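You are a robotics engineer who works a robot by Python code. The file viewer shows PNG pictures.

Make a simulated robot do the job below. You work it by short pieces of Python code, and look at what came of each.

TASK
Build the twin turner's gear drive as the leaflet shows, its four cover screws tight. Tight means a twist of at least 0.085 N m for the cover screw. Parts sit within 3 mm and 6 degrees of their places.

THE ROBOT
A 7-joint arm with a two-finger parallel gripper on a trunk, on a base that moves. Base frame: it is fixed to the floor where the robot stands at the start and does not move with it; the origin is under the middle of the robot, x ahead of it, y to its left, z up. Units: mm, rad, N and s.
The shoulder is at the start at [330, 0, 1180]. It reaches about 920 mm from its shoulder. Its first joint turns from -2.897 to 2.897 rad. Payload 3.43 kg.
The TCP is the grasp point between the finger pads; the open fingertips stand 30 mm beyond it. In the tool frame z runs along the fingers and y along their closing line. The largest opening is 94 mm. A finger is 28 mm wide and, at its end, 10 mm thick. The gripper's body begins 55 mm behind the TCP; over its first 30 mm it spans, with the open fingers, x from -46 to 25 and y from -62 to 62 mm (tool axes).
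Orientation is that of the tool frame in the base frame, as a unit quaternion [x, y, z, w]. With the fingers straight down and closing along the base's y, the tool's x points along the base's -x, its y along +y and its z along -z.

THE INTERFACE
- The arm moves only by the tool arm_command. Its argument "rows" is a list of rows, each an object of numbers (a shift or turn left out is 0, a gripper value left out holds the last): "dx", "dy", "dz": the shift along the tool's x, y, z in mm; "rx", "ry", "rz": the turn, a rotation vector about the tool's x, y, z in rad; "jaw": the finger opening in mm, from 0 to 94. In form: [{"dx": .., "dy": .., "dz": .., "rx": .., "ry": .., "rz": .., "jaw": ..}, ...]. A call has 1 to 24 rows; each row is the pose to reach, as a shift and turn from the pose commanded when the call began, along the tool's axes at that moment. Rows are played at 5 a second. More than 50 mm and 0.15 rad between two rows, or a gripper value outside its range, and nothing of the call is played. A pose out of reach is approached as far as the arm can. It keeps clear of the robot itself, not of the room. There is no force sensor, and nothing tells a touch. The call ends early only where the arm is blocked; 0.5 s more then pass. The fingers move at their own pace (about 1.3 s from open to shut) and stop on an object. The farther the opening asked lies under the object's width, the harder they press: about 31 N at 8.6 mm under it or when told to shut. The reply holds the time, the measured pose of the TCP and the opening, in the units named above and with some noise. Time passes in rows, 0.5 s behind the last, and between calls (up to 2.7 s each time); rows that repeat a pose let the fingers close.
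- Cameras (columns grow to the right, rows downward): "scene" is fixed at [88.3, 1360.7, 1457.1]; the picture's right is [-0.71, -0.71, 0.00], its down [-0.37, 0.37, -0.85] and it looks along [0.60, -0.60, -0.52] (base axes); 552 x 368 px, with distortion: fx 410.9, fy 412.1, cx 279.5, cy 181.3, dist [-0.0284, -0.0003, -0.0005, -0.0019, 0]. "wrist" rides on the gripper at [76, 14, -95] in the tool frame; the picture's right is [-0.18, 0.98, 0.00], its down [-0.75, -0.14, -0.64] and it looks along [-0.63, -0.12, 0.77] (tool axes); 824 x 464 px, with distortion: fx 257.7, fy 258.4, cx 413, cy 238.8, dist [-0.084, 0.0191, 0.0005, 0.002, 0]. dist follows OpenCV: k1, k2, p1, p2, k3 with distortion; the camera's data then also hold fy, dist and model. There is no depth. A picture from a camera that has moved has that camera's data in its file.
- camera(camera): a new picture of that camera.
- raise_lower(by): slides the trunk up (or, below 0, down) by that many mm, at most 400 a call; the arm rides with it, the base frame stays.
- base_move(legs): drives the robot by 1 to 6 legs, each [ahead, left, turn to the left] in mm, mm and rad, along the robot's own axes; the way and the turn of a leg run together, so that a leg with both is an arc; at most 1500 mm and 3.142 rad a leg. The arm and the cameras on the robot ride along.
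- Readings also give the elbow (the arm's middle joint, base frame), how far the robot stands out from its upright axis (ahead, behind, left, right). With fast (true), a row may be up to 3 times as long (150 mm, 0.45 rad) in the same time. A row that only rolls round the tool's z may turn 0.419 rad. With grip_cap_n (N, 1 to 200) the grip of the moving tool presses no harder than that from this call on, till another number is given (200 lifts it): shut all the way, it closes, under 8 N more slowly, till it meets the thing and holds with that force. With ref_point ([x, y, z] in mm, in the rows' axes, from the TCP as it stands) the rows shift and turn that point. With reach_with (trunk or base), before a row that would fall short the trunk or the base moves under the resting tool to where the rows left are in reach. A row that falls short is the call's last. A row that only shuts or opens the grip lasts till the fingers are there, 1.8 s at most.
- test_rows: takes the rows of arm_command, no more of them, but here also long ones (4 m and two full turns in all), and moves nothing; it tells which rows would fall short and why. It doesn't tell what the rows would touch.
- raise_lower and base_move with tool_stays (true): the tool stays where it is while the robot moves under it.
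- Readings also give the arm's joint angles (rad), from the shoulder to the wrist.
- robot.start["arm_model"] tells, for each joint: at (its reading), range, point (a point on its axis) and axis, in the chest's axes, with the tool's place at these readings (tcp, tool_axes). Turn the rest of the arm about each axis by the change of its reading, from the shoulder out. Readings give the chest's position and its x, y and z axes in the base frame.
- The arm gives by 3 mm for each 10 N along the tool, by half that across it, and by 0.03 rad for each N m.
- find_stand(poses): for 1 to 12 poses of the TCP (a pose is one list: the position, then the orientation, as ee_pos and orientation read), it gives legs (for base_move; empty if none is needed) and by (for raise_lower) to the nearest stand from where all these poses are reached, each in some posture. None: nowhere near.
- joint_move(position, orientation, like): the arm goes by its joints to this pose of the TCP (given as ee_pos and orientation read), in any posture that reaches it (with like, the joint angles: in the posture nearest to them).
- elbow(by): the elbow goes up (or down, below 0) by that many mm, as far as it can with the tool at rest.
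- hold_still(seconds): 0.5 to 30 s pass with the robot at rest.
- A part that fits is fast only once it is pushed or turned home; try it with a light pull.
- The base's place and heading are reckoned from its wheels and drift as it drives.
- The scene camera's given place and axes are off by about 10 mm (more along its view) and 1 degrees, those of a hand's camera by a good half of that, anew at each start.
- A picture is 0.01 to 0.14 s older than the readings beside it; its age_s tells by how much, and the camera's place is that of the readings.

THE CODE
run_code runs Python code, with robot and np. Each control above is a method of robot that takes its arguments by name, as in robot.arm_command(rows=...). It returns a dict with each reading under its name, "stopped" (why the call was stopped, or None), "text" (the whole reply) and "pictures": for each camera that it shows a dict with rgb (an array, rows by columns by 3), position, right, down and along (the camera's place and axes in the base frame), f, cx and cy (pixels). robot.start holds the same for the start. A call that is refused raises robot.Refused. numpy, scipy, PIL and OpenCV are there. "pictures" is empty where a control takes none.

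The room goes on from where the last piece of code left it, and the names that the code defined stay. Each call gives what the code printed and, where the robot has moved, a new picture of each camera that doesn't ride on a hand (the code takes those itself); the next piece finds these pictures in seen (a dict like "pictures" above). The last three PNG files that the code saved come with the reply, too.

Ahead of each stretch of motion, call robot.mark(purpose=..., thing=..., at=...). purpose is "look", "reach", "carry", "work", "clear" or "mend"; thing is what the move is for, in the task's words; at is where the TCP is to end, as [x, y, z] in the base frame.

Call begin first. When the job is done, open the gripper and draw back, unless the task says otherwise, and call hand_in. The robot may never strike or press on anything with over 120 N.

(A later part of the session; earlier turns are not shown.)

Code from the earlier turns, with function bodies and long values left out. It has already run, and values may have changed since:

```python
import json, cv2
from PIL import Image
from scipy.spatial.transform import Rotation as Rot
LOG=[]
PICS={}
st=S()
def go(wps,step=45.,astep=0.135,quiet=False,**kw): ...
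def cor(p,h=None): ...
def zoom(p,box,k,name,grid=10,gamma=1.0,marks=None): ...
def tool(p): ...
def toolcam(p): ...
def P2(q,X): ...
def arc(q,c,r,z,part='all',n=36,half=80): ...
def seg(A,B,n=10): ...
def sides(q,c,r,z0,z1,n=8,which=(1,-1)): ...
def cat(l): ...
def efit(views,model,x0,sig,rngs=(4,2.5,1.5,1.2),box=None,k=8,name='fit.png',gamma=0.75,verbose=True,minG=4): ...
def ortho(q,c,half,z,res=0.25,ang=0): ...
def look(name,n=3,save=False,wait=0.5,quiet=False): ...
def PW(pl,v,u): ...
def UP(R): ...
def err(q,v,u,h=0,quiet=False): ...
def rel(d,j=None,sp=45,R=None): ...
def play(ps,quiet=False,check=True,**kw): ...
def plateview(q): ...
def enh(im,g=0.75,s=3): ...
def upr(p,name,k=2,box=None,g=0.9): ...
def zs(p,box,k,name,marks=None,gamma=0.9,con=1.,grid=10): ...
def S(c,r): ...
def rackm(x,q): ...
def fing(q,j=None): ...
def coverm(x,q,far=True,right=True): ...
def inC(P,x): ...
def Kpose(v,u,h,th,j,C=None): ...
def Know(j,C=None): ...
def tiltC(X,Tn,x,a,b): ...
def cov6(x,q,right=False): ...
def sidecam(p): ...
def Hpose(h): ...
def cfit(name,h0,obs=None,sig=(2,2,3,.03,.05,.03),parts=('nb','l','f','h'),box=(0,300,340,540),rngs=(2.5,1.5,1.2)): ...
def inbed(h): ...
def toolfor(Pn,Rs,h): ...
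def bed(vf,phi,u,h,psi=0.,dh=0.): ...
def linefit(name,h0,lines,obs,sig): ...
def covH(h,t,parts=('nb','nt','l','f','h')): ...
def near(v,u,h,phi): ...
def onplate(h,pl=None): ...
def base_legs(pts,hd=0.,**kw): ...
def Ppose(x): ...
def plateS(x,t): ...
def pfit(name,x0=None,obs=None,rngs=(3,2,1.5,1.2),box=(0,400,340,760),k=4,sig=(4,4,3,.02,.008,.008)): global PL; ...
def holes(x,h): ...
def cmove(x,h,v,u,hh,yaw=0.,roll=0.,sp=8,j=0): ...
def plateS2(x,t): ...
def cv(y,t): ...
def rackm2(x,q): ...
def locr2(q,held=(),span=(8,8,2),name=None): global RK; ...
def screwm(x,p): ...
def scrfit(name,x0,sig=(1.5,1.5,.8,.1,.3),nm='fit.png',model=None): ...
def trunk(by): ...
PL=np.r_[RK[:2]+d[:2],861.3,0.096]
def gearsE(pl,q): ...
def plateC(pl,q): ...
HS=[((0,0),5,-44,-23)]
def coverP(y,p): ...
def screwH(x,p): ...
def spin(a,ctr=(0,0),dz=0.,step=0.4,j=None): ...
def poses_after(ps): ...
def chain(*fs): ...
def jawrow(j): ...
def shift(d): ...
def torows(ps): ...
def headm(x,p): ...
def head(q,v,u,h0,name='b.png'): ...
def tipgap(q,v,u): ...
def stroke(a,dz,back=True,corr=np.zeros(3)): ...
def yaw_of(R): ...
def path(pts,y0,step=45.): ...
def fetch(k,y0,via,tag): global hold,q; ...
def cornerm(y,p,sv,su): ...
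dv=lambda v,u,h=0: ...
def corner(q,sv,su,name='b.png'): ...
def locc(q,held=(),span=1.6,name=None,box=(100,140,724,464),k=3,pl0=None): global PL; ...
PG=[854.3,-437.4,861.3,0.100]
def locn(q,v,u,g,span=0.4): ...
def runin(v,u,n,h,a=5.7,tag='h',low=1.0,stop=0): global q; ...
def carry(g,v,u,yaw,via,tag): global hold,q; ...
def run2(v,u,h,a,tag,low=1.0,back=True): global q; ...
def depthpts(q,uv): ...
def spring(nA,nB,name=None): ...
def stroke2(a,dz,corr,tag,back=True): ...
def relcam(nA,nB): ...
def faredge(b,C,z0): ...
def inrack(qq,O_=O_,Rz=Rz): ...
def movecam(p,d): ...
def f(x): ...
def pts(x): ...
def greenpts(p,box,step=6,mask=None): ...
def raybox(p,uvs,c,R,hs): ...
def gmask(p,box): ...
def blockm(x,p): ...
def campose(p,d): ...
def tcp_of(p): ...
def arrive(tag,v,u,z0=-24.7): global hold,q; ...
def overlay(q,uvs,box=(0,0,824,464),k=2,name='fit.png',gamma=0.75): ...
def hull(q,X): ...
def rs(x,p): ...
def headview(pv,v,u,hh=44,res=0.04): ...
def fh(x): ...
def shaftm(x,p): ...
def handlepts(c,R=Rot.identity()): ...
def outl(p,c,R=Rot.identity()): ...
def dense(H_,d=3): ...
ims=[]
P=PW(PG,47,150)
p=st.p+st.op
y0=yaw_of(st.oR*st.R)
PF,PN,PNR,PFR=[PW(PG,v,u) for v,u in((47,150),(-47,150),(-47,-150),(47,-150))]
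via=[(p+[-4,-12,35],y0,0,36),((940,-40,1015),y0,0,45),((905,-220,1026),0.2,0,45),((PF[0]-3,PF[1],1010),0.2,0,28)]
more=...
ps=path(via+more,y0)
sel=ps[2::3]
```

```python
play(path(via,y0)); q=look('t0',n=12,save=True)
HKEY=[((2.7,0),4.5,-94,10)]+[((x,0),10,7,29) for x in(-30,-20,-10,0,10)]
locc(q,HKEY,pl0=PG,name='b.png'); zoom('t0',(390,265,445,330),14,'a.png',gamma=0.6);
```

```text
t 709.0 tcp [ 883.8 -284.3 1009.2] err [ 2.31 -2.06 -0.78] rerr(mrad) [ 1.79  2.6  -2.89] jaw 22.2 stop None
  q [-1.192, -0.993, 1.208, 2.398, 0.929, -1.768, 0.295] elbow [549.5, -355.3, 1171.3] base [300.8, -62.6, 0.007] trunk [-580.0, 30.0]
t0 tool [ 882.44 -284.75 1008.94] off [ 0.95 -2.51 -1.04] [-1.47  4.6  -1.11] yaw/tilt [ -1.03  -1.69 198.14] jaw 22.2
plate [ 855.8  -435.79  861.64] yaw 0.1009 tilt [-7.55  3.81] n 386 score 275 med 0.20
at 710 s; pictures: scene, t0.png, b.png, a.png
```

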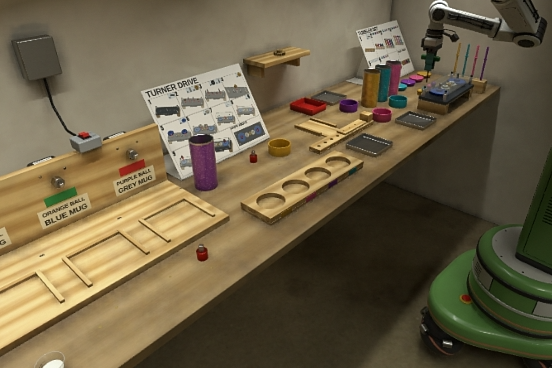

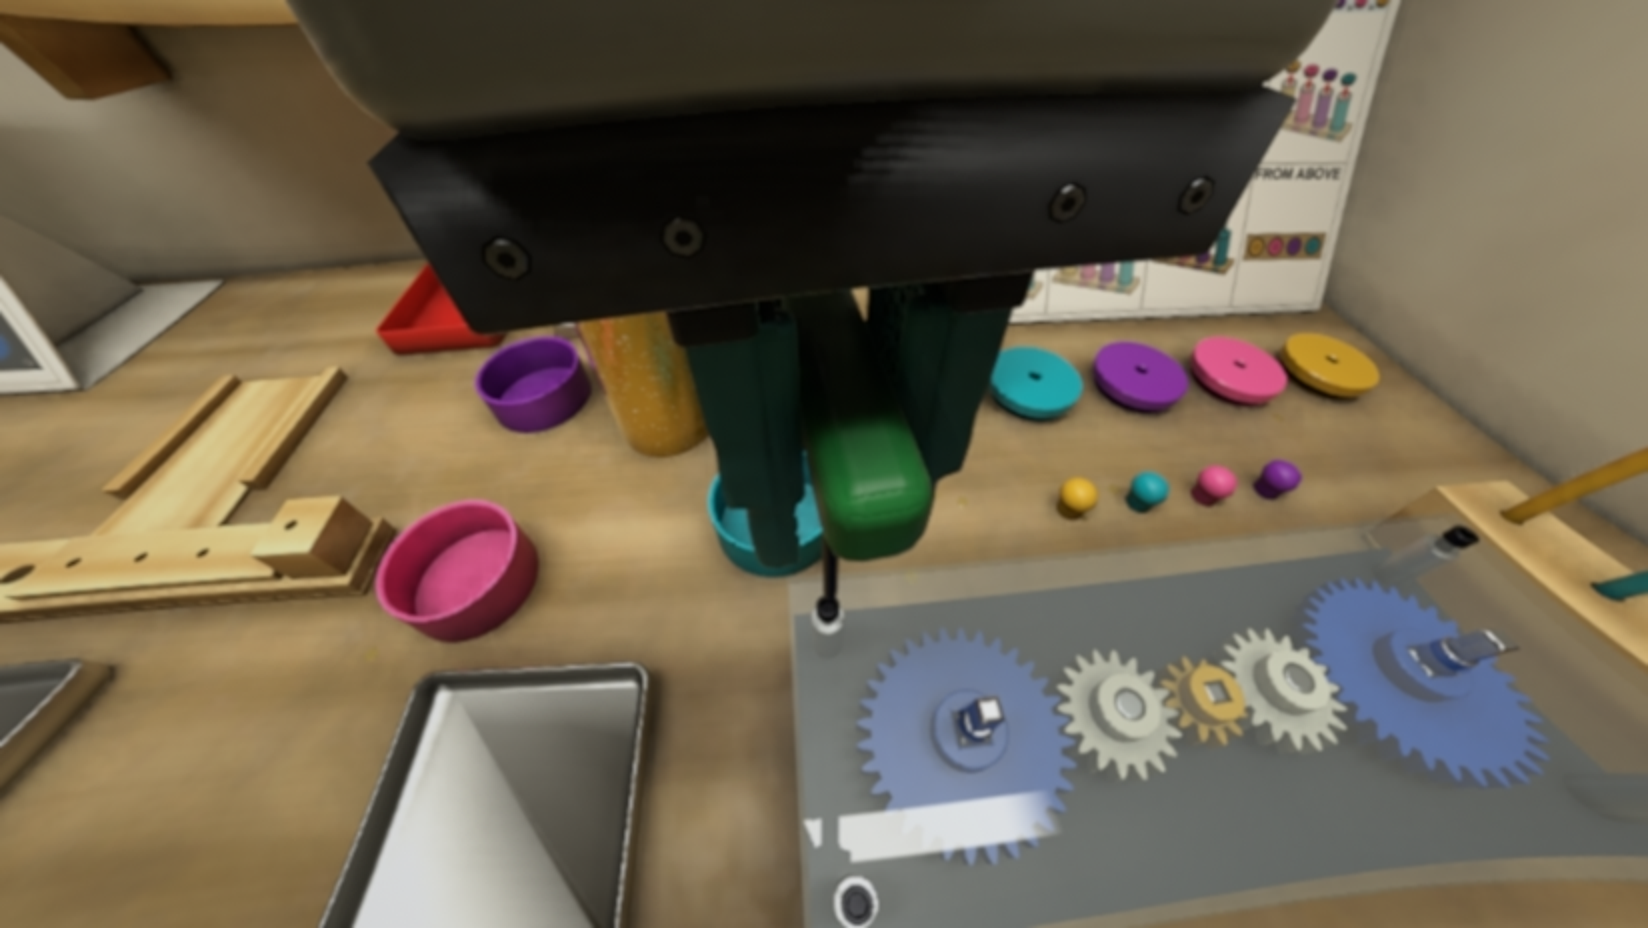

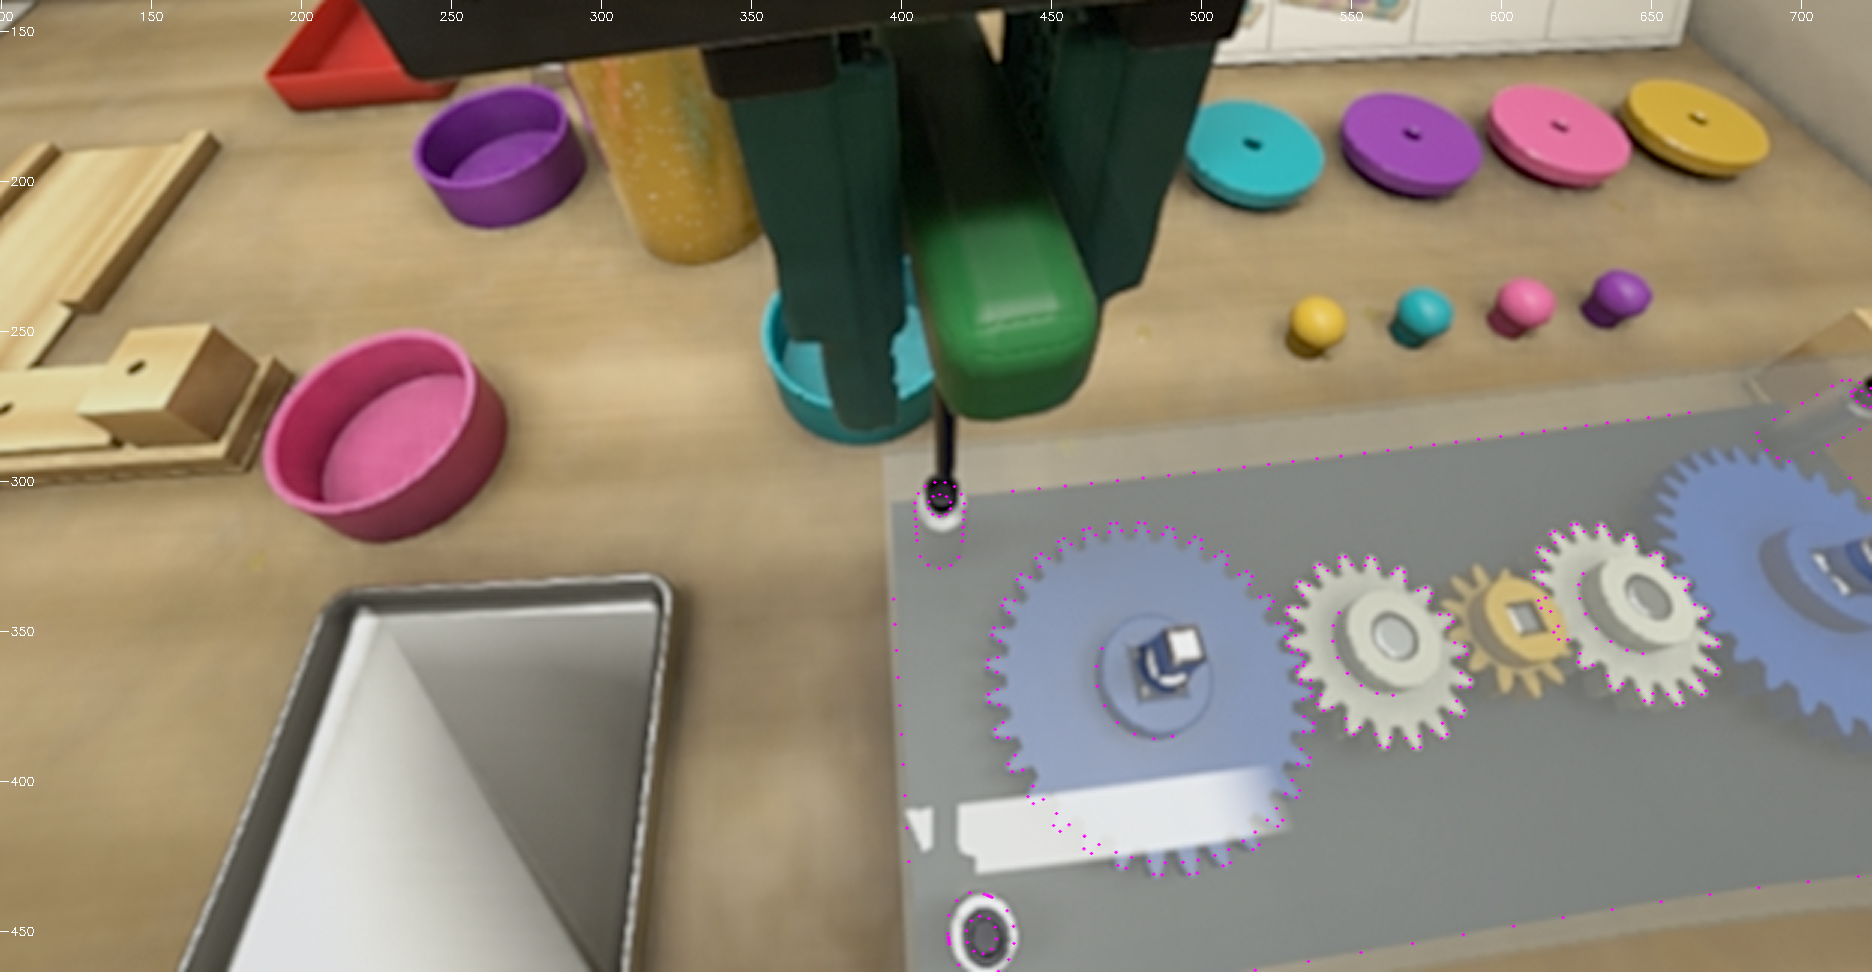

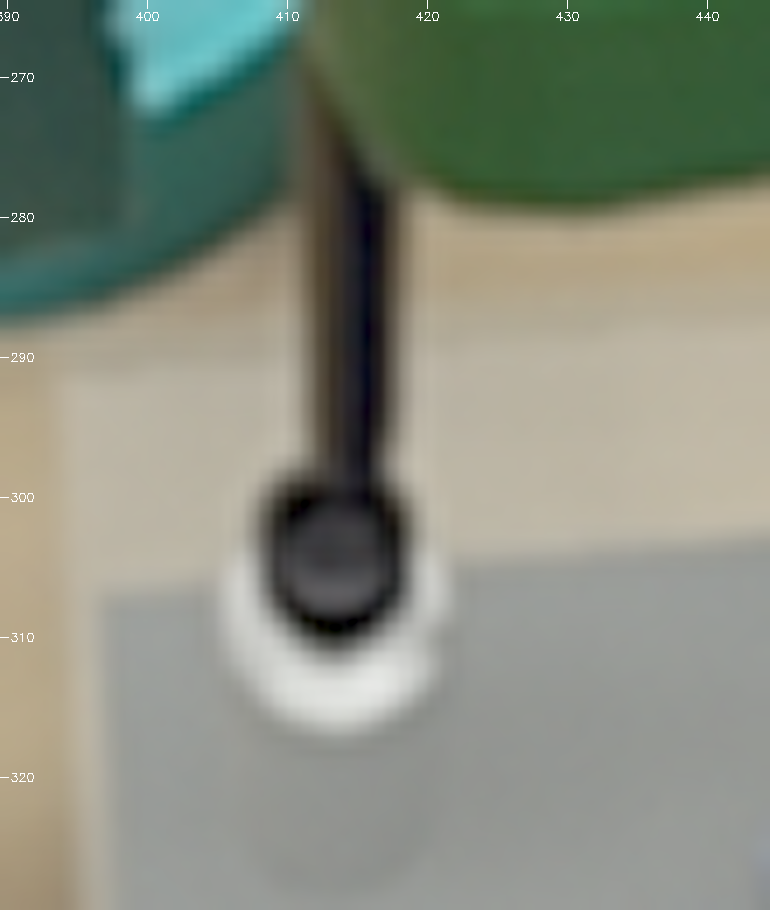

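```python
def keym(x,p):
    "shaft sides and end: x,y at the tip, z of the tip, slope of y, half width"
    o=[]
    A=np.array([x[0],x[1],x[2]+7]); B=np.array([x[0]+.1,x[1]+x[3]*22,x[2]+29]); n=np.cross(A-p['position'],B-A); n/=np.linalg.norm(n)
    for s in(1,-1): o.append(seg(A+s*x[4]*n,B+s*x[4]*n,8))
    return cat(o)
for n in('s4','t0'): xk=efit([toolcam(n)],keym,[2.2,-.5,-92.4,0,2.6],[.01,1,.01,.01,.3],rngs=(2.5,1.5,1.2),name=None)
t=toolcam('s4')
hx=lambda c,a,r=2.89:np.array([[c[0]+r*np.cos(a+k*np.pi/3),c[1]+r*np.sin(a+k*np.pi/3),c[2]] for k in range(6)])
zoom('s4',(400,285,432,312),28,'a.png',gamma=0.6,marks=[(P2(t,hx([2.2,xk[1],-92.4],0)),(255,0,255))])
def socket(qq,v,u,show=True):
    "turn of the hex socket's corners from the plate's v axis (rad, -30..30 deg), from the sixfold part of the rim"
    pv=plateview(qq); res=.04; im=ortho(pv,np.array([v,u],float),7,44,res=res).astype(np.float32); g=im.mean(2); m=g.shape[0]/2
    return enh(ortho(pv,np.array([v,u],float),7,44,res=0.025),0.55,30)
qp=cor('p'); locc(qp,HS,pl0=[855,-436.6,860,0.1]); qr=cor('ra3'); locc(qr,HS,pl0=[856.2,-437.5,860.5,0.0995]); locc(q,HKEY,pl0=PG)
Image.fromarray(np.hstack([socket(qp,47,150),socket(qr,47,150),socket(q,-47,150)])).save('b.png')
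```

```text
fit [  2.2   -0.35 -92.4    0.     2.43] sd [0.01 0.1  0.01 0.01 0.06] med px 0.05 n 16 / 16
fit [  2.2  -0.2 -92.4  -0.    2.3] sd [0.01 0.1  0.01 0.01 0.06] med px 0.06 n 16 / 16
plate [ 854.84 -436.79  859.66] yaw 0.1005 tilt [-1.12  1.81] n 139 score 106 med 0.17
plate [ 856.64 -437.18  859.99] yaw 0.1006 tilt [2.06 4.05] n 140 score 105 med 0.17
plate [ 855.8  -435.79  861.64] yaw 0.1009 tilt [-7.55  3.81] n 386 score 275 med 0.20
at 710 s; pictures: a.png, b.png
```

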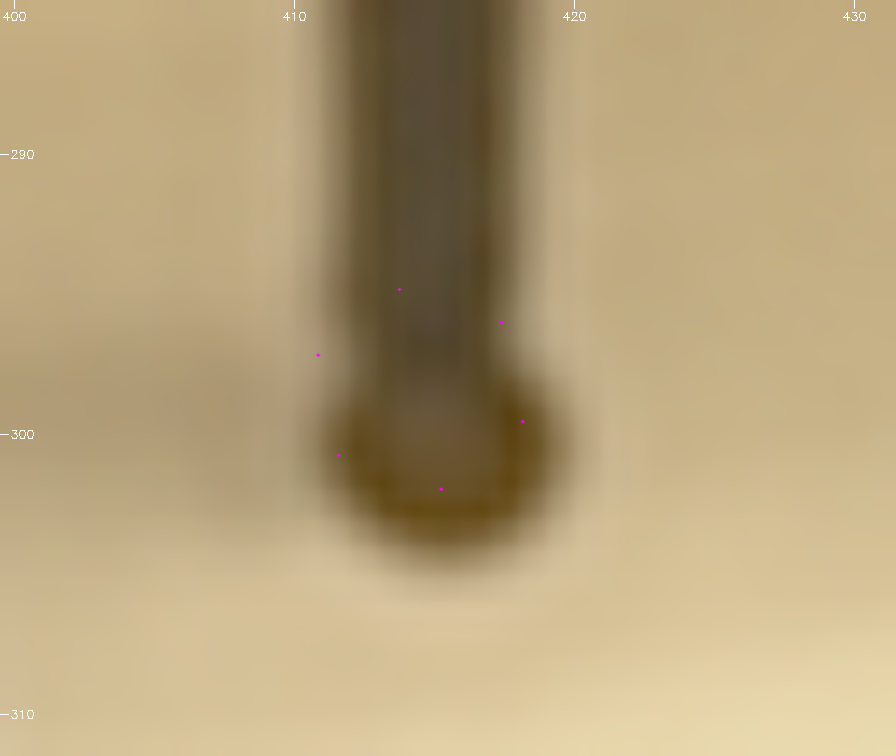

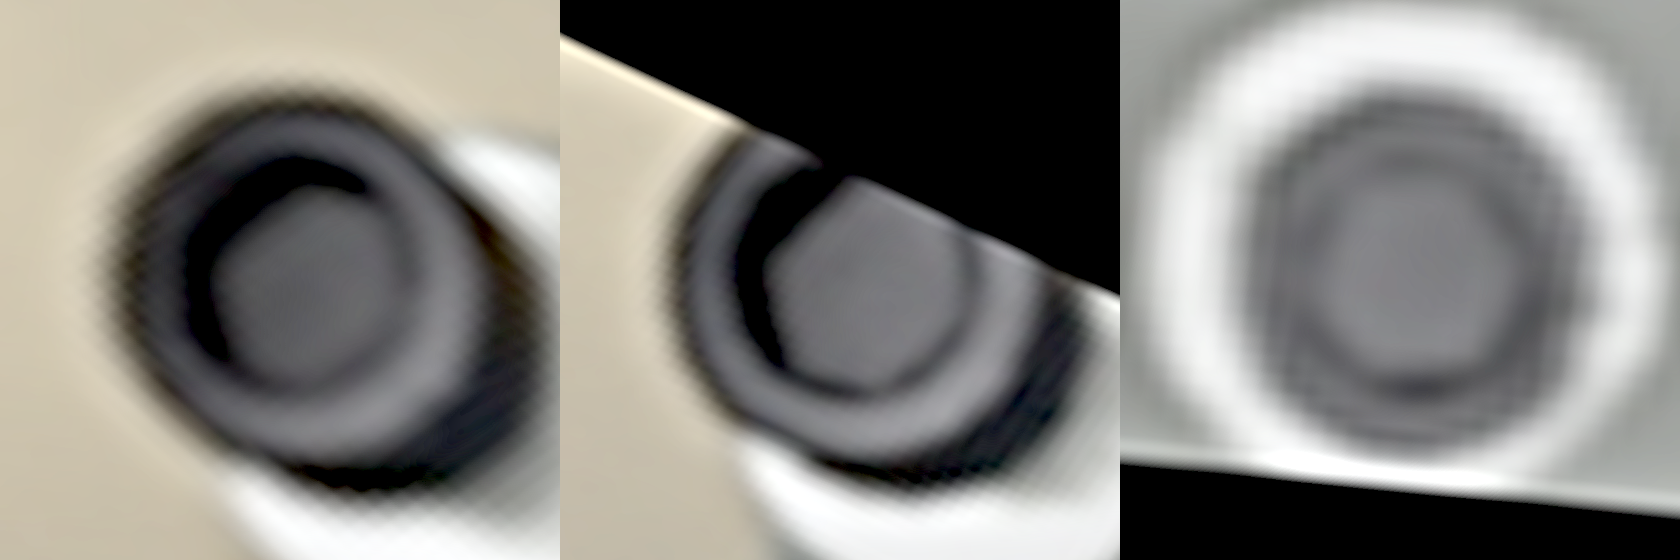

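```python
hold=np.array([2.2,-0.28,-92.0])
def keyto(v,u,yaw,gap,first=0.5,sp=3):
    "bring the key's tip over a screw, turned to the given yaw, by the last picture"
    dy=(yaw-yaw_of(st.tR)+np.pi)%(2*np.pi)-np.pi; Rr=Rot.from_euler('z',dy)
    e=st.tp+UP(Rr*st.tR).apply(hold)-q['at'](v,u,44); R=Rr*st.R
    go([rel([-e[0],-e[1],(-e[2]+gap)*first],sp=sp,R=R),rel([-e[0],-e[1],-e[2]+gap],sp=sp,R=R)],quiet=True)
err(q,47,150,44); keyto(47,150,0.345,2.5)
q=look('t1',n=12); locc(q,HKEY,pl0=PL); e=err(q,47,150,44)
def keyview(names,name='a.png'): Image.fromarray(np.hstack([zoom(n,(398,280,430,320),18,None,gamma=0.55) for n in names])).save(name)
keyview(['t0','t1'])
```

```text
part-target [-1.89 -1.39 11.62]
t1 tool [ 883.67 -284.24 1000.1 ] off [ 0.25 -3.05 -0.76] [-1.71  3.59  2.13] yaw/tilt [ -0.62  -2.58 348.25] jaw 22.2
plate [ 854.76 -436.03  861.93] yaw 0.1008 tilt [-6.68  3.36] n 355 score 252 med 0.20
part-target [ 0.27 -0.48  2.53]
at 711 s; pictures: scene, a.png
```

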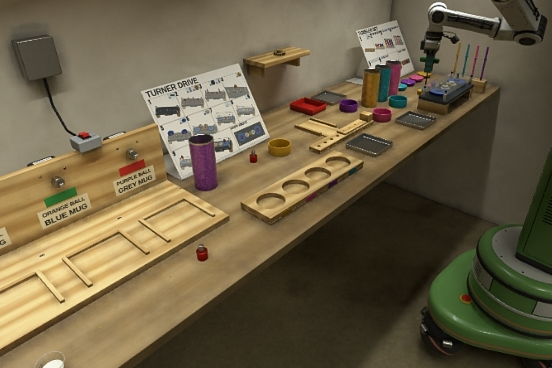

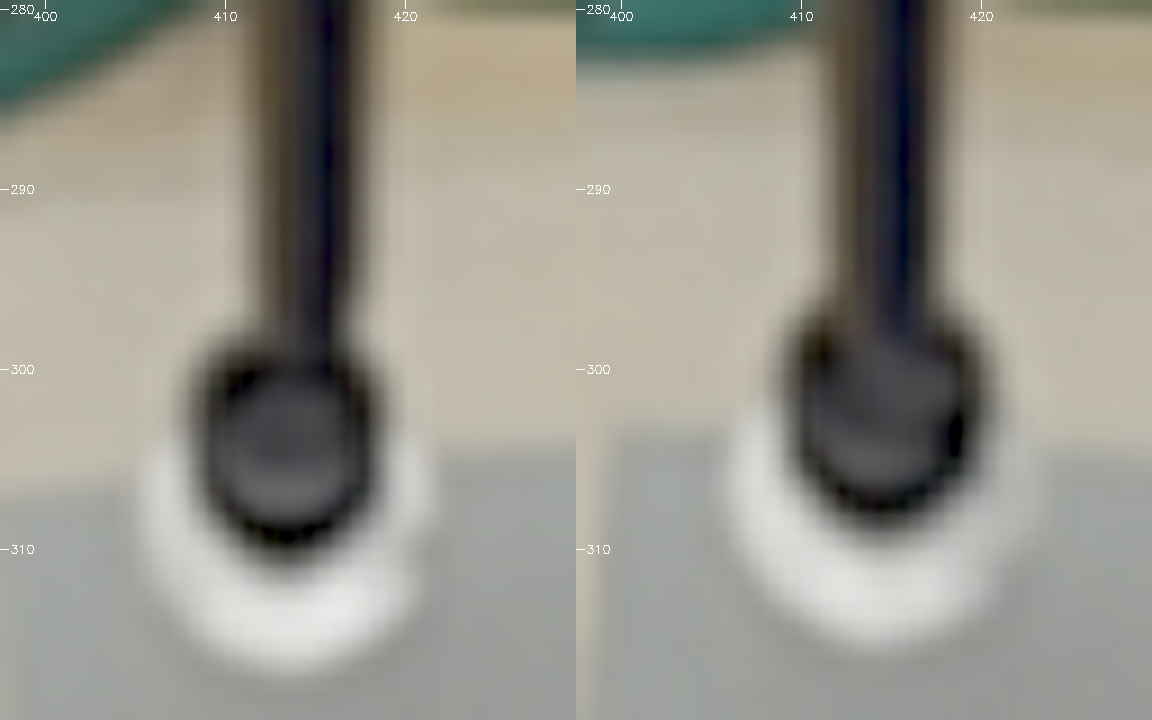

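```python
robot.mark(purpose='work',thing='cover screw',at=[float(st.tp[0]),float(st.tp[1]),float(st.tp[2]-10)])
go([rel([-e[0],-e[1],-2],sp=2),rel([-e[0],-e[1],-7],sp=2)],quiet=True)
q=look('t2',n=12); locc(q,HKEY,pl0=PL); e=err(q,47,150,44); keyview(['t0','t1','t2'])
```

```text
t2 tool [ 884.16 -283.22  992.88] off [ 1.01 -2.5  -0.99] [-2.5   2.46  3.4 ] yaw/tilt [ -1.59  -3.56 349.52] jaw 22.2
plate [ 855.57 -435.72  861.92] yaw 0.1022 tilt [-7.3   2.14] n 359 score 253 med 0.20
part-target [ 0.02  0.19 -4.78]
at 713 s; pictures: scene, a.png
```

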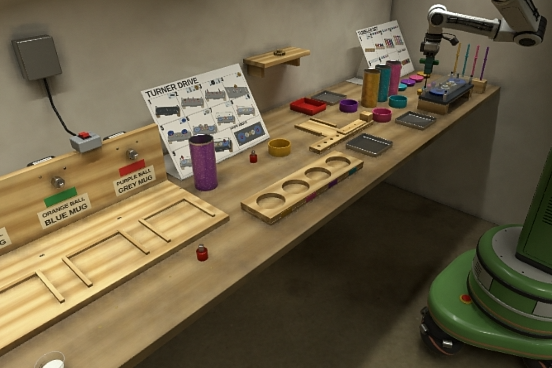

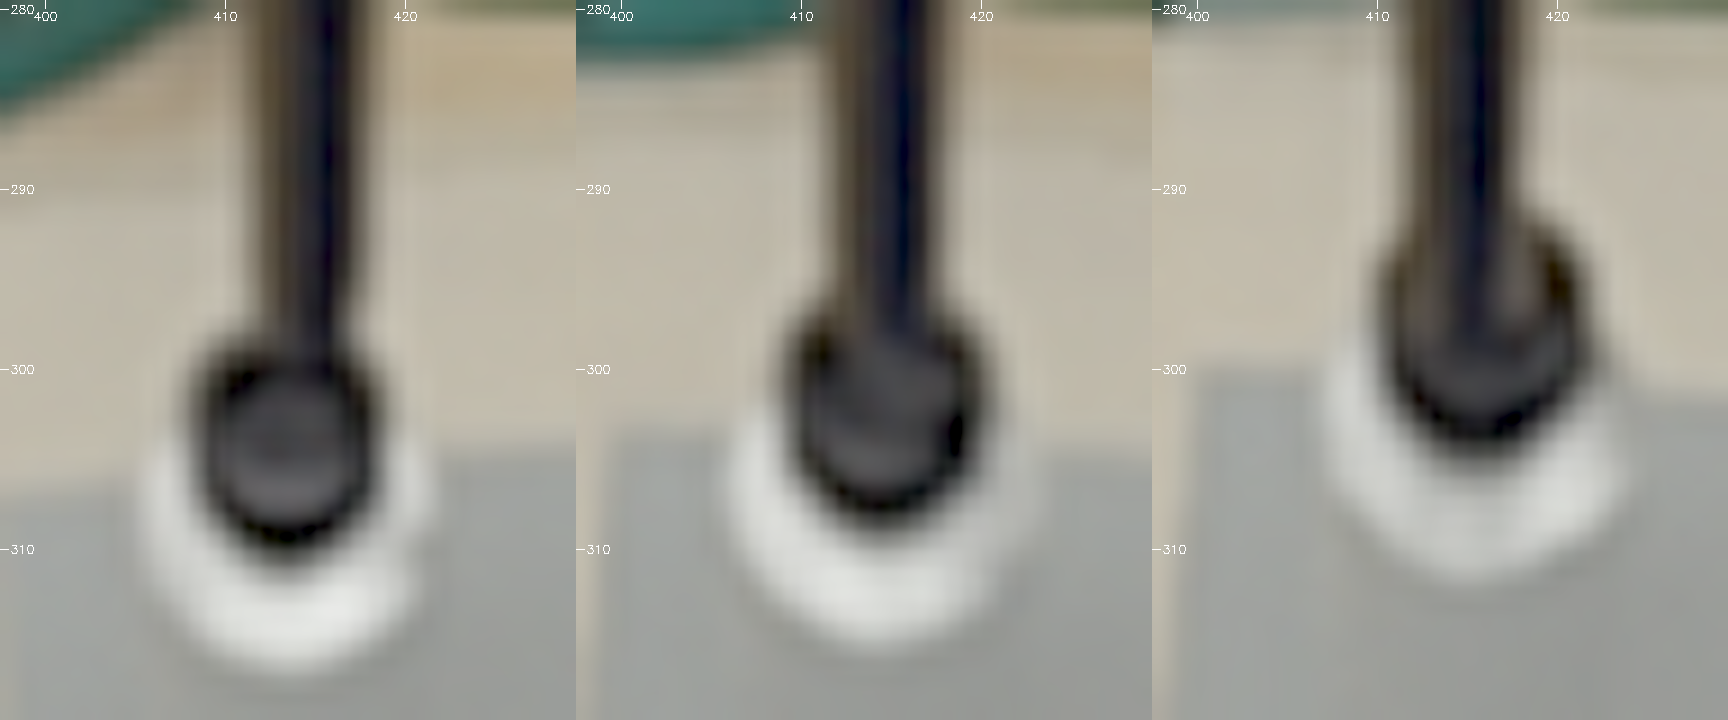

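```python
def hm(x,p): return cat([arc(p,x[:2],x[3],x[2]-6,(-88,88),n=30),sides(p,x[:2],x[3],x[2]-5,x[2]-.7,n=2),arc(p,x[:2],x[3],x[2]-.4,(95,125),n=40),arc(p,x[:2],x[3],x[2]-.4,(-125,-95),n=40)])
def keyerr(n,q,v,u,name=None):
    "screw head's top centre in the hand, and the key's tip against it"
    global hold
    tp,tR=tool(PICS[n]); g=UP(tR).inv().apply(q['at'](v,u,44)-tp); t=toolcam(n)
    x=efit([t],hm,[*g,4.55],[1,1,.02,.1],rngs=(1.8,1.2,1.0),name=name,k=20,gamma=.55,box=(14,16),verbose=False)
    xk=efit([t],keym,[hold[0],hold[1],-92.4,0,2.4],[.01,1,.01,.004,.3],rngs=(2,1.2),name=None,verbose=False); hold[1]=xk[1]
    d=hold-x[:3]; print(n,'head by plate',g,'by outline',x,'key y %.2f'%xk[1],'tip-head (hand)',d); return UP(tR).apply(d)
hold=np.array([2.2,-0.28,-87.0])
q1=cor('t1'); locc(q1,HKEY,pl0=PL); keyerr('t1',q1,47,150,'b.png'); locc(q,HKEY,pl0=PL); e=keyerr('t2',q,47,150,'a.png')
```

```text
plate [ 854.73 -435.99  861.92] yaw 0.1008 tilt [-6.78  3.24] n 353 score 253 med 0.20
t1 head by plate [  2.1    0.28 -94.52] by outline [  1.47  -0.22 -94.52   4.47] key y -0.23 tip-head (hand) [ 0.73 -0.01  7.52]
plate [ 855.57 -435.7   861.9 ] yaw 0.1021 tilt [-7.39  2.13] n 359 score 253 med 0.20
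t2 head by plate [  2.14  -0.46 -87.24] by outline [  1.53  -1.03 -87.24   4.5 ] key y -0.24 tip-head (hand) [0.67 0.79 0.24]
at 713 s; pictures: b.png, a.png
```

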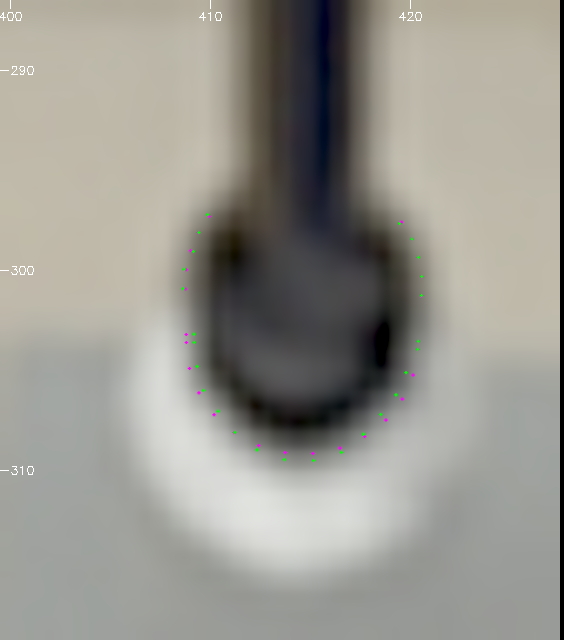

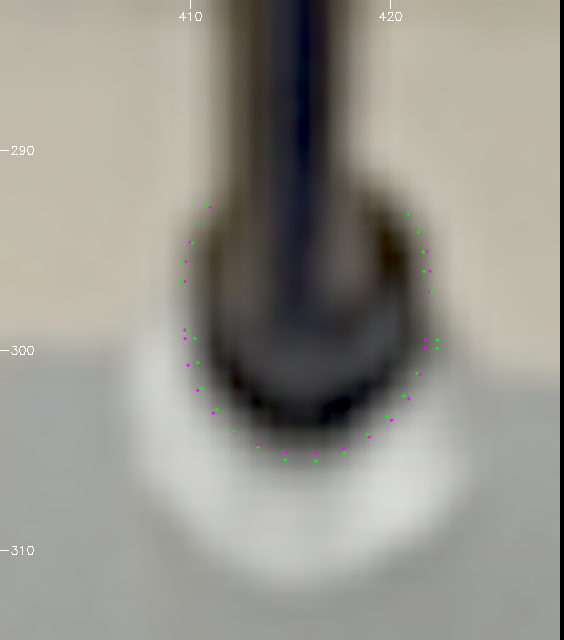

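```python
d=UP(st.tR).apply([-0.45,-0.7,0])
go([rel(d+[0,0,-0.3],sp=1),rel(d+[0,0,-4.8],sp=1.3)],quiet=True)
q=look('t3',n=12); locc(q,HKEY,pl0=PL); e=keyerr('t3',q,47,150); keyview(['t2','t3']); spring('t2','t3')
```

```text
t3 tool [ 884.32 -284.24  991.37] off [ 1.36 -2.71  2.31] [-1.11  2.72  4.04] yaw/tilt [ -0.17  -3.54 350.15] jaw 22.2
plate [ 855.66 -436.19  861.9 ] yaw 0.1027 tilt [-4.72  2.85] n 353 score 257 med 0.20
t3 head by plate [  2.21   0.47 -85.77] by outline [  1.63  -0.07 -85.77   4.49] key y -0.35 tip-head (hand) [ 0.57 -0.27 -1.23]
t2 -> t3 shift [ 0.27 -0.85 -1.49] turn mrad (z<0 is clockwise) [-0.99 -0.06  0.06] sd 0.02 n 443 med 0.04
at 715 s; pictures: scene, a.png
```

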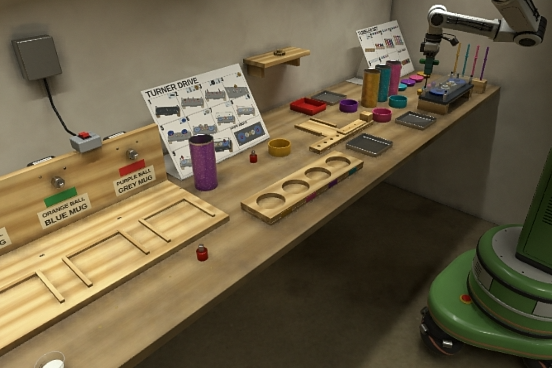

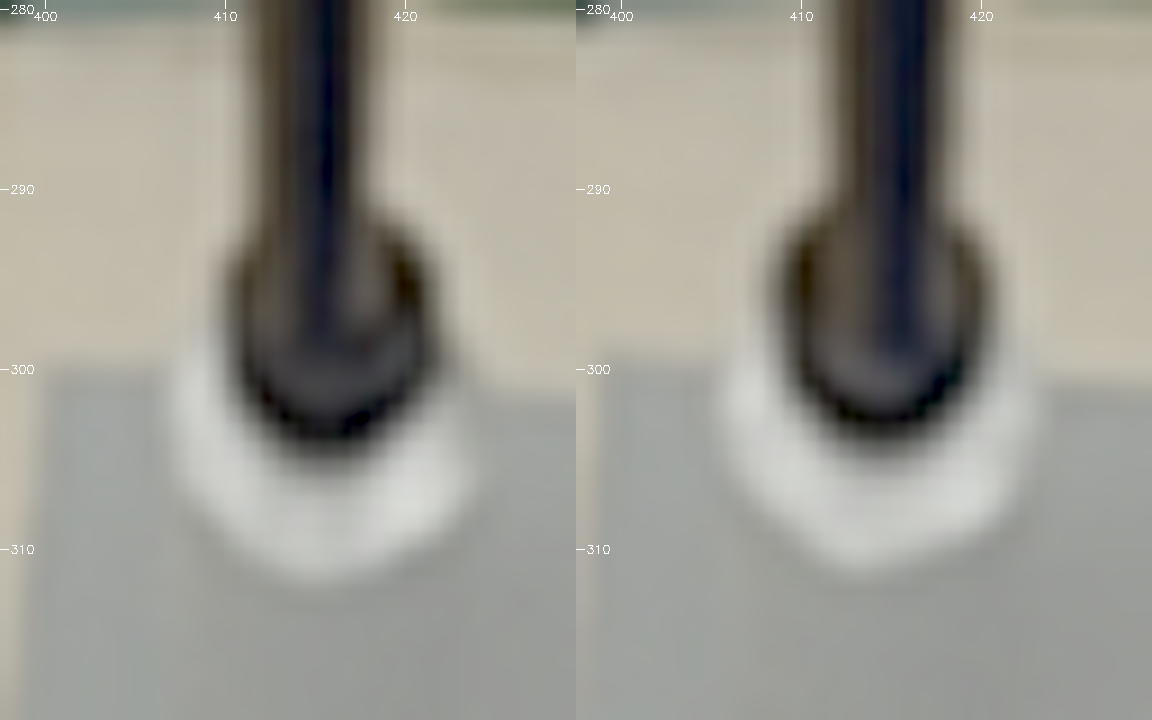

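```python
def hshift(nA,nB):
    "sideways and up/down shift of the handle's end in the picture, px (turned picture), by its left and right outline"
    def edges(n):
        a=PICS[n]['rgb'][::-1,::-1].astype(np.float32); s=(a[...,1]-0.5*a[...,0]-0.5*a[...,2])/(a.sum(2)+30)
        w=np.clip((s[232:286,398:476]-0.03)/0.06,0,1); w[:12,-12:]=0; ys,xs=np.mgrid[232:286,398:476]
        return np.array([(w*xs).sum()/w.sum(),232+w[:,25:45].sum(0).mean()])
    return edges(nB)-edges(nA)
def kturn(a,tag,ref,dz=0.,step=0.1):
    global q
    play(spin(a,hold[:2],dz=dz,step=step),quiet=True); q=look(tag,n=10,quiet=True,wait=0); locc(q,HKEY,pl0=PL)
    g=UP(st.tR).inv().apply(q['at'](*VU,44)-st.tp); ypl=yaw_of(Rot.from_rotvec(np.r_[q['pl'][4:6],0]/1000).inv()*st.tR)-q['pl'][3]
    print(tag,'jaw %.1f'%st.r['grip_width'],'head in hand',g,'handle px',hshift(ref,tag),'yaw on plate less commanded %.1f mrad'%((ypl-yaw_of(st.R)+0.1)*1000))
VU=(47,150); print(hshift('t2','t3'),hshift('t1','t2'))
kturn(0.2,'t4','t3',dz=0.8); keyview(['t3','t4'])
```

```text
[ 0.09 -0.87] [ 0.34 -0.02]
plate [ 855.35 -436.07  862.24] yaw 0.1002 tilt [-4.43  4.42] n 375 score 266 med 0.20
t4 jaw 22.2 head in hand [  2.51   0.87 -85.2 ] handle px [ 0.46 -0.32] yaw on plate less commanded 2.0 mrad
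at 716 s; pictures: scene, a.png
```

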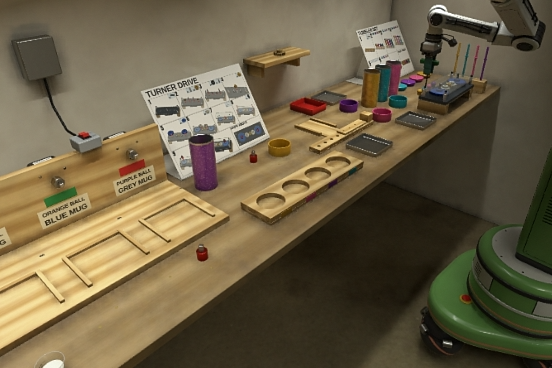

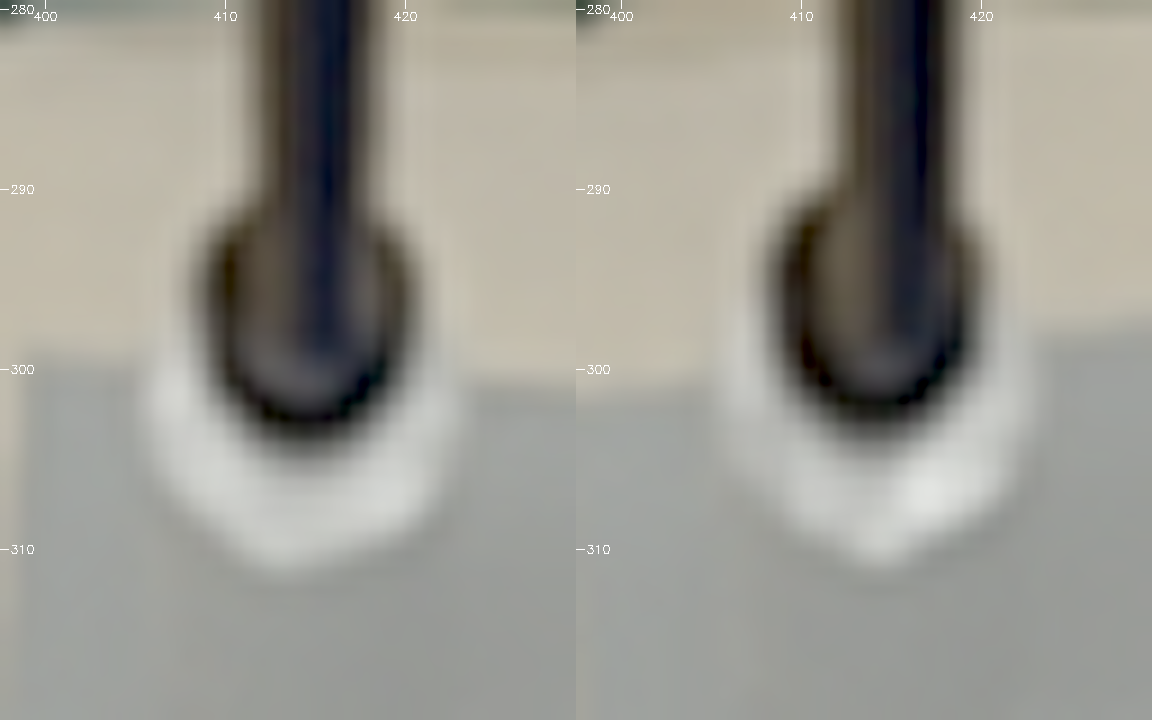

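```python
hold=np.array([1.7,-0.35,-85.6]); e=keyerr('t4',q,47,150)
ps=spin(0.33,hold[:2],dz=0,step=0.066); n=len(ps); d=UP(st.tR).apply([0,-(UP(st.tR).inv().apply(e))[1],0])
play([(pp+d*min(1,(k+1)/2),R,j) for k,(pp,R,j) in enumerate(ps)],quiet=True)
q=look('t5',n=12,wait=0); locc(q,HKEY,pl0=PL); e=keyerr('t5',q,47,150); print(hshift('t4','t5')); keyview(['t3','t4','t5'])
```

```text
t4 head by plate [  2.51   0.87 -85.2 ] by outline [  1.97   0.11 -85.2    4.44] key y -0.36 tip-head (hand) [-0.27 -0.47 -0.4 ]
t5 tool [ 884.14 -282.96  991.28] off [ 1.16 -2.89  1.42] [-7.7   6.09  2.53] yaw/tilt [  -6.12   -0.7  -181.34] jaw 22.2
plate [ 854.83 -435.74  861.58] yaw 0.0995 tilt [-6.27  2.58] n 330 score 225 med 0.20
t5 head by plate [  1.95   0.94 -85.7 ] by outline [  1.9    0.47 -85.7    4.45] key y -0.40 tip-head (hand) [-0.2  -0.87  0.1 ]
[ 4.74 -0.7 ]
at 717 s; pictures: scene, a.png
```

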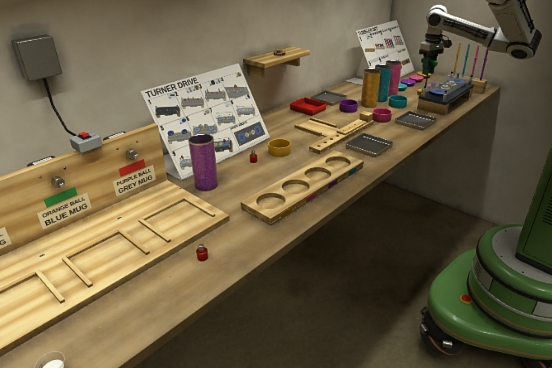

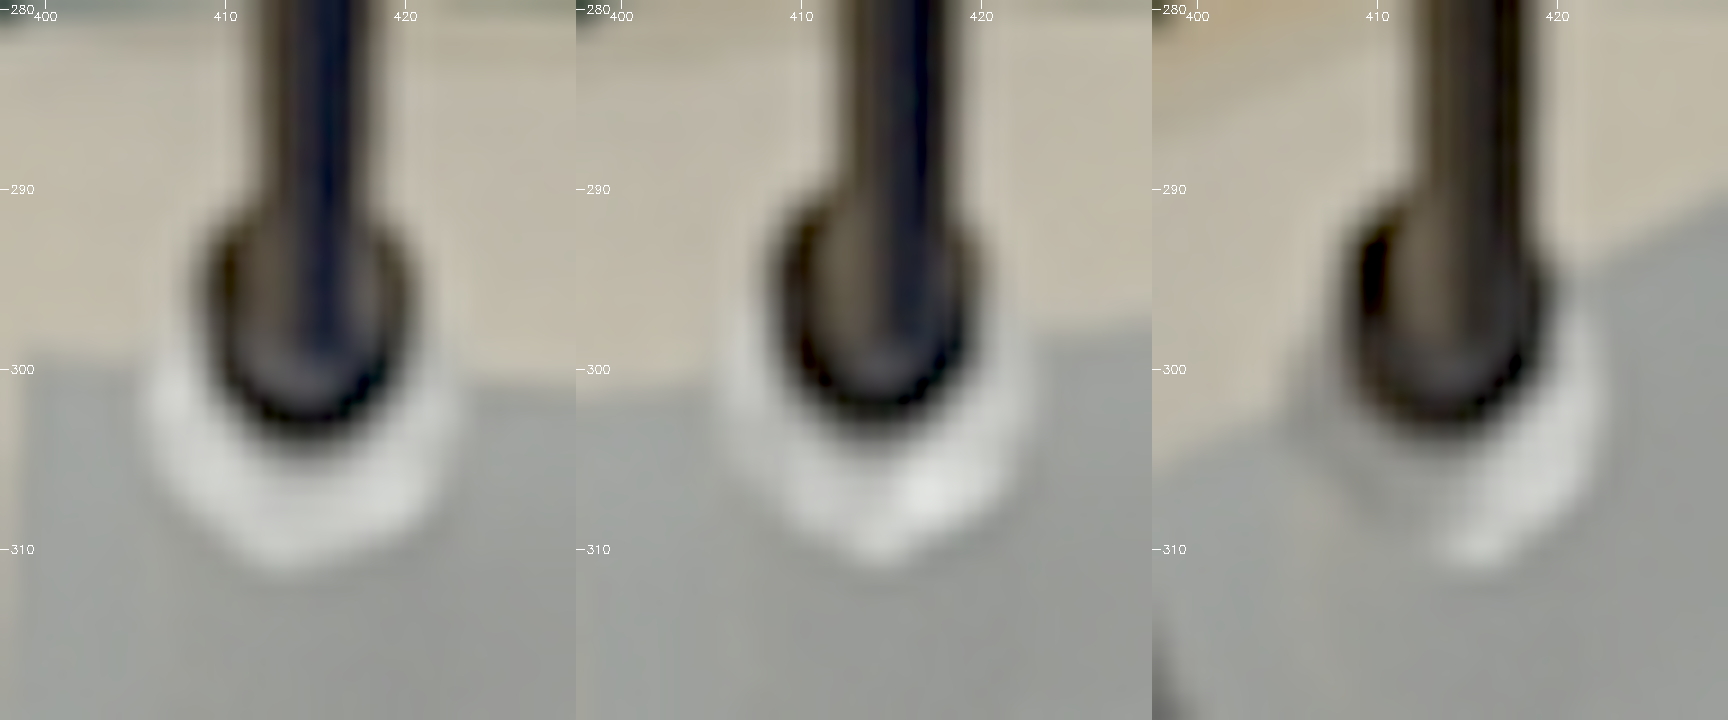

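```python
Image.fromarray(np.hstack([zoom(n,(385,190,480,320),6,None,gamma=0.6) for n in('t2','t4','t5')])).save('a.png'); print(st.r['grip_width'])
for a,b in(('t3','t4'),('t4','t5')):
    ta,Ra=tool(PICS[a]); tb,Rb=tool(PICS[b]); print(tb+UP(Rb).apply(hold)-ta-UP(Ra).apply(hold))
```

```text
22.2
[-0.63 -0.28 -0.28]
[0.03 0.09 0.19]
at 717 s; pictures: a.png
```

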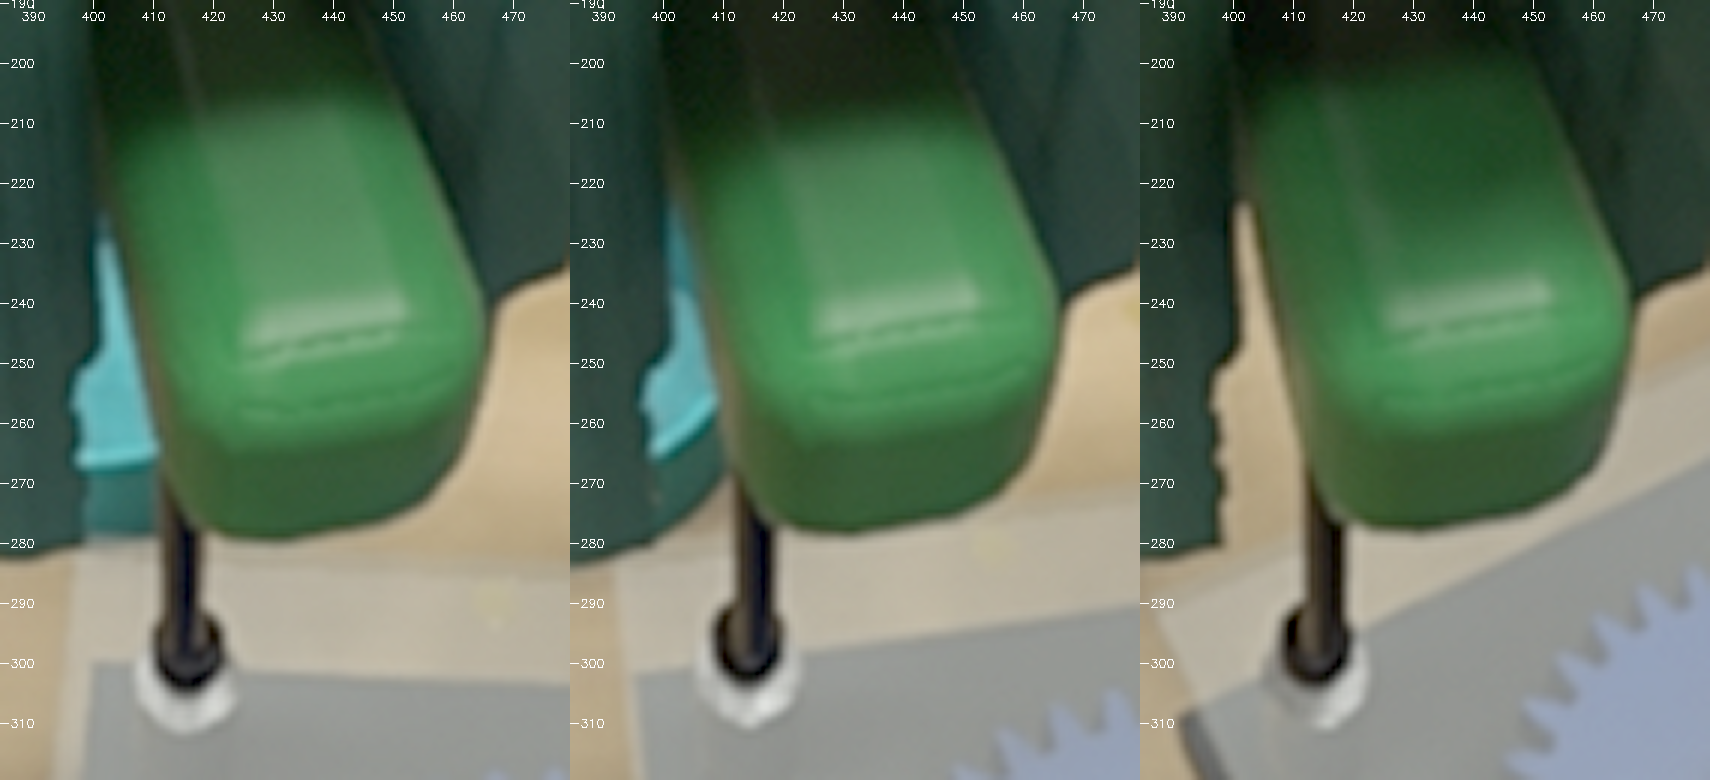

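```python
robot.mark(purpose='mend',thing='hex key',at=[float(st.tp[0]),float(st.tp[1]),float(st.tp[2]-3)])
hold=np.array([0.75,-0.4,-85.5]); d=UP(st.tR).apply([1.1,0.85,0])
go([rel([0,0,3.2],sp=2),rel(d+[0,0,3.3],sp=1.5)],quiet=True)
q=look('t6',n=12,wait=0); locc(q,HKEY,pl0=PL); e=keyerr('t6',q,47,150); keyview(['t3','t5','t6'])
```

```text
t6 tool [ 885.44 -282.06  992.65] off [ 1.22 -2.63 -0.51] [-4.8   5.38  0.15] yaw/tilt [  -3.17   -1.14 -183.73] jaw 22.2
plate [ 855.12 -436.33  861.25] yaw 0.0978 tilt [-4.81  1.62] n 327 score 233 med 0.20
t6 head by plate [  1.59  -0.69 -87.37] by outline [  1.63  -1.22 -87.37   4.47] key y -0.47 tip-head (hand) [-0.88  0.75  1.87]
at 718 s; pictures: scene, a.png
```

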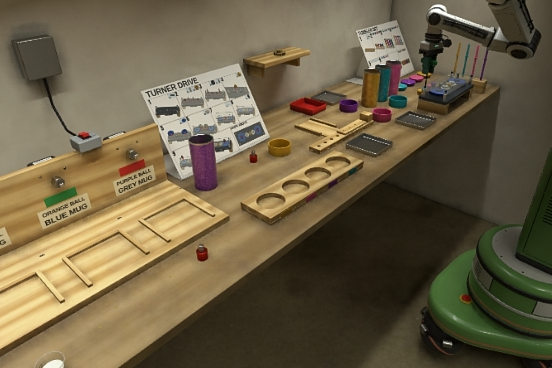

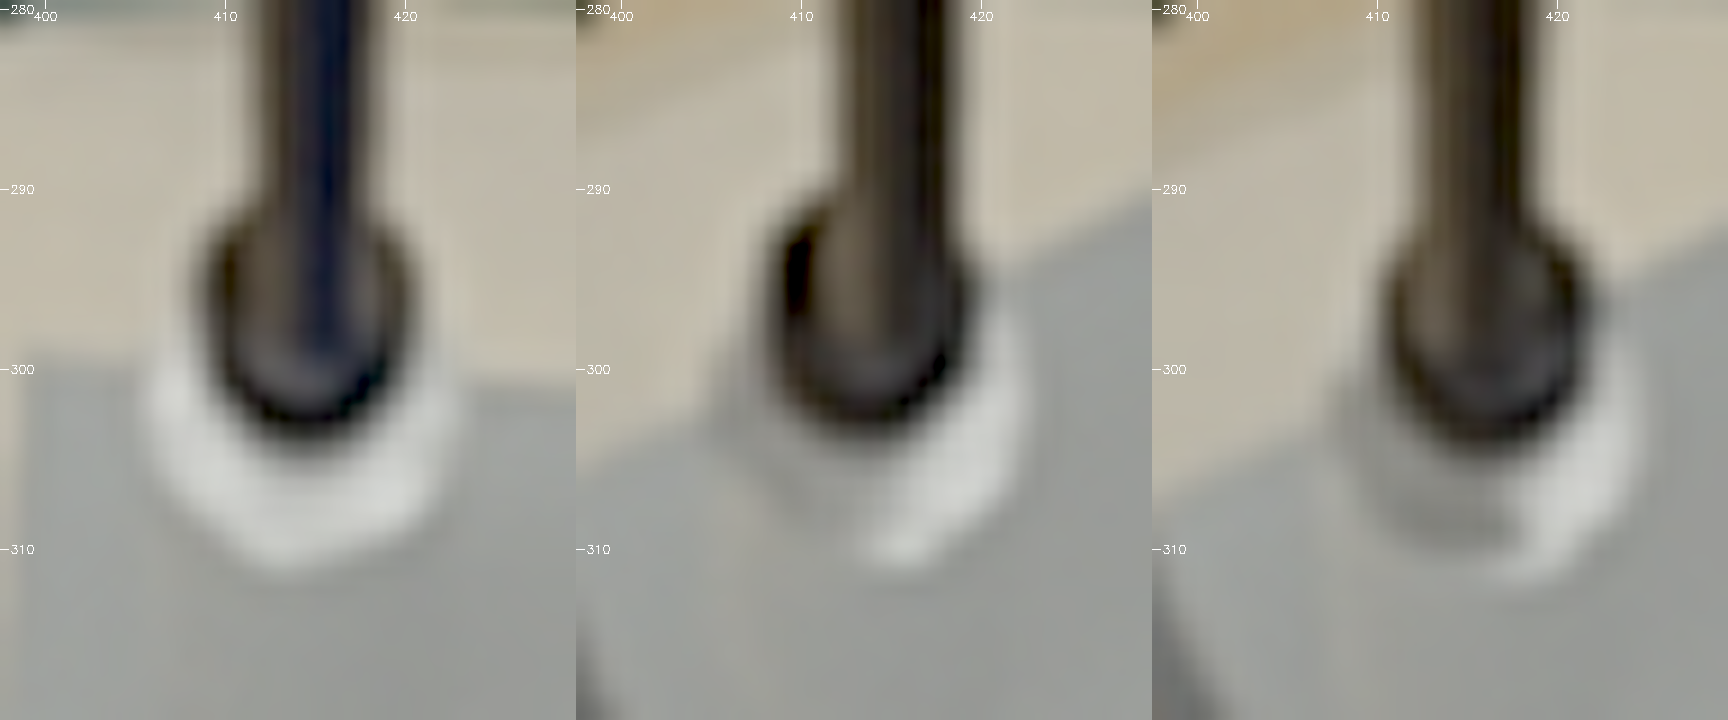

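```python
x=spring('t5','t6'); dh=UP(st.tR).inv().apply(x[:3]+np.cross(x[3:]/1000,[0,0,-85.5])); print('tip moved (hand)',dh)
```

```text
t5 -> t6 shift [0.7  1.55 1.86] turn mrad (z<0 is clockwise) [ 1.6   0.47 -0.4 ] sd 0.04 n 286 med 0.04
tip moved (hand) [0.34 1.77 1.87]
at 718 s; pictures: none, as the robot has not moved
```

```python
d=UP(st.tR).apply([0.7,-0.8,0])
go([rel(d+[0,0,-1.0],sp=2)],quiet=True)
q=look('t7',n=12,wait=0); locc(q,HKEY,pl0=PL); e=keyerr('t7',q,47,150); x=spring('t6','t7'); print('tip moved (hand)',UP(st.tR).inv().apply(x[:3]+np.cross(x[3:]/1000,[0,0,-85.5]))); keyview(['t6','t7'])
```

```text
t7 tool [ 884.83 -282.78  992.32] off [ 0.07 -2.43  0.16] [-5.2   5.98  1.78] yaw/tilt [  -3.62   -0.58 -182.1 ] jaw 22.2
plate [ 853.77 -436.16  861.75] yaw 0.0990 tilt [-6.58  2.11] n 322 score 220 med 0.20
t7 head by plate [  0.53  -0.22 -86.52] by outline [  0.75  -0.74 -86.52   4.46] key y -0.45 tip-head (hand) [0.   0.29 1.02]
t6 -> t7 shift [ 1.07 -0.8  -1.31] turn mrad (z<0 is clockwise) [0.   0.07 0.49] sd 0.04 n 282 med 0.04
tip moved (hand) [ 1.19 -0.59 -1.31]
at 718 s; pictures: scene, a.png
```

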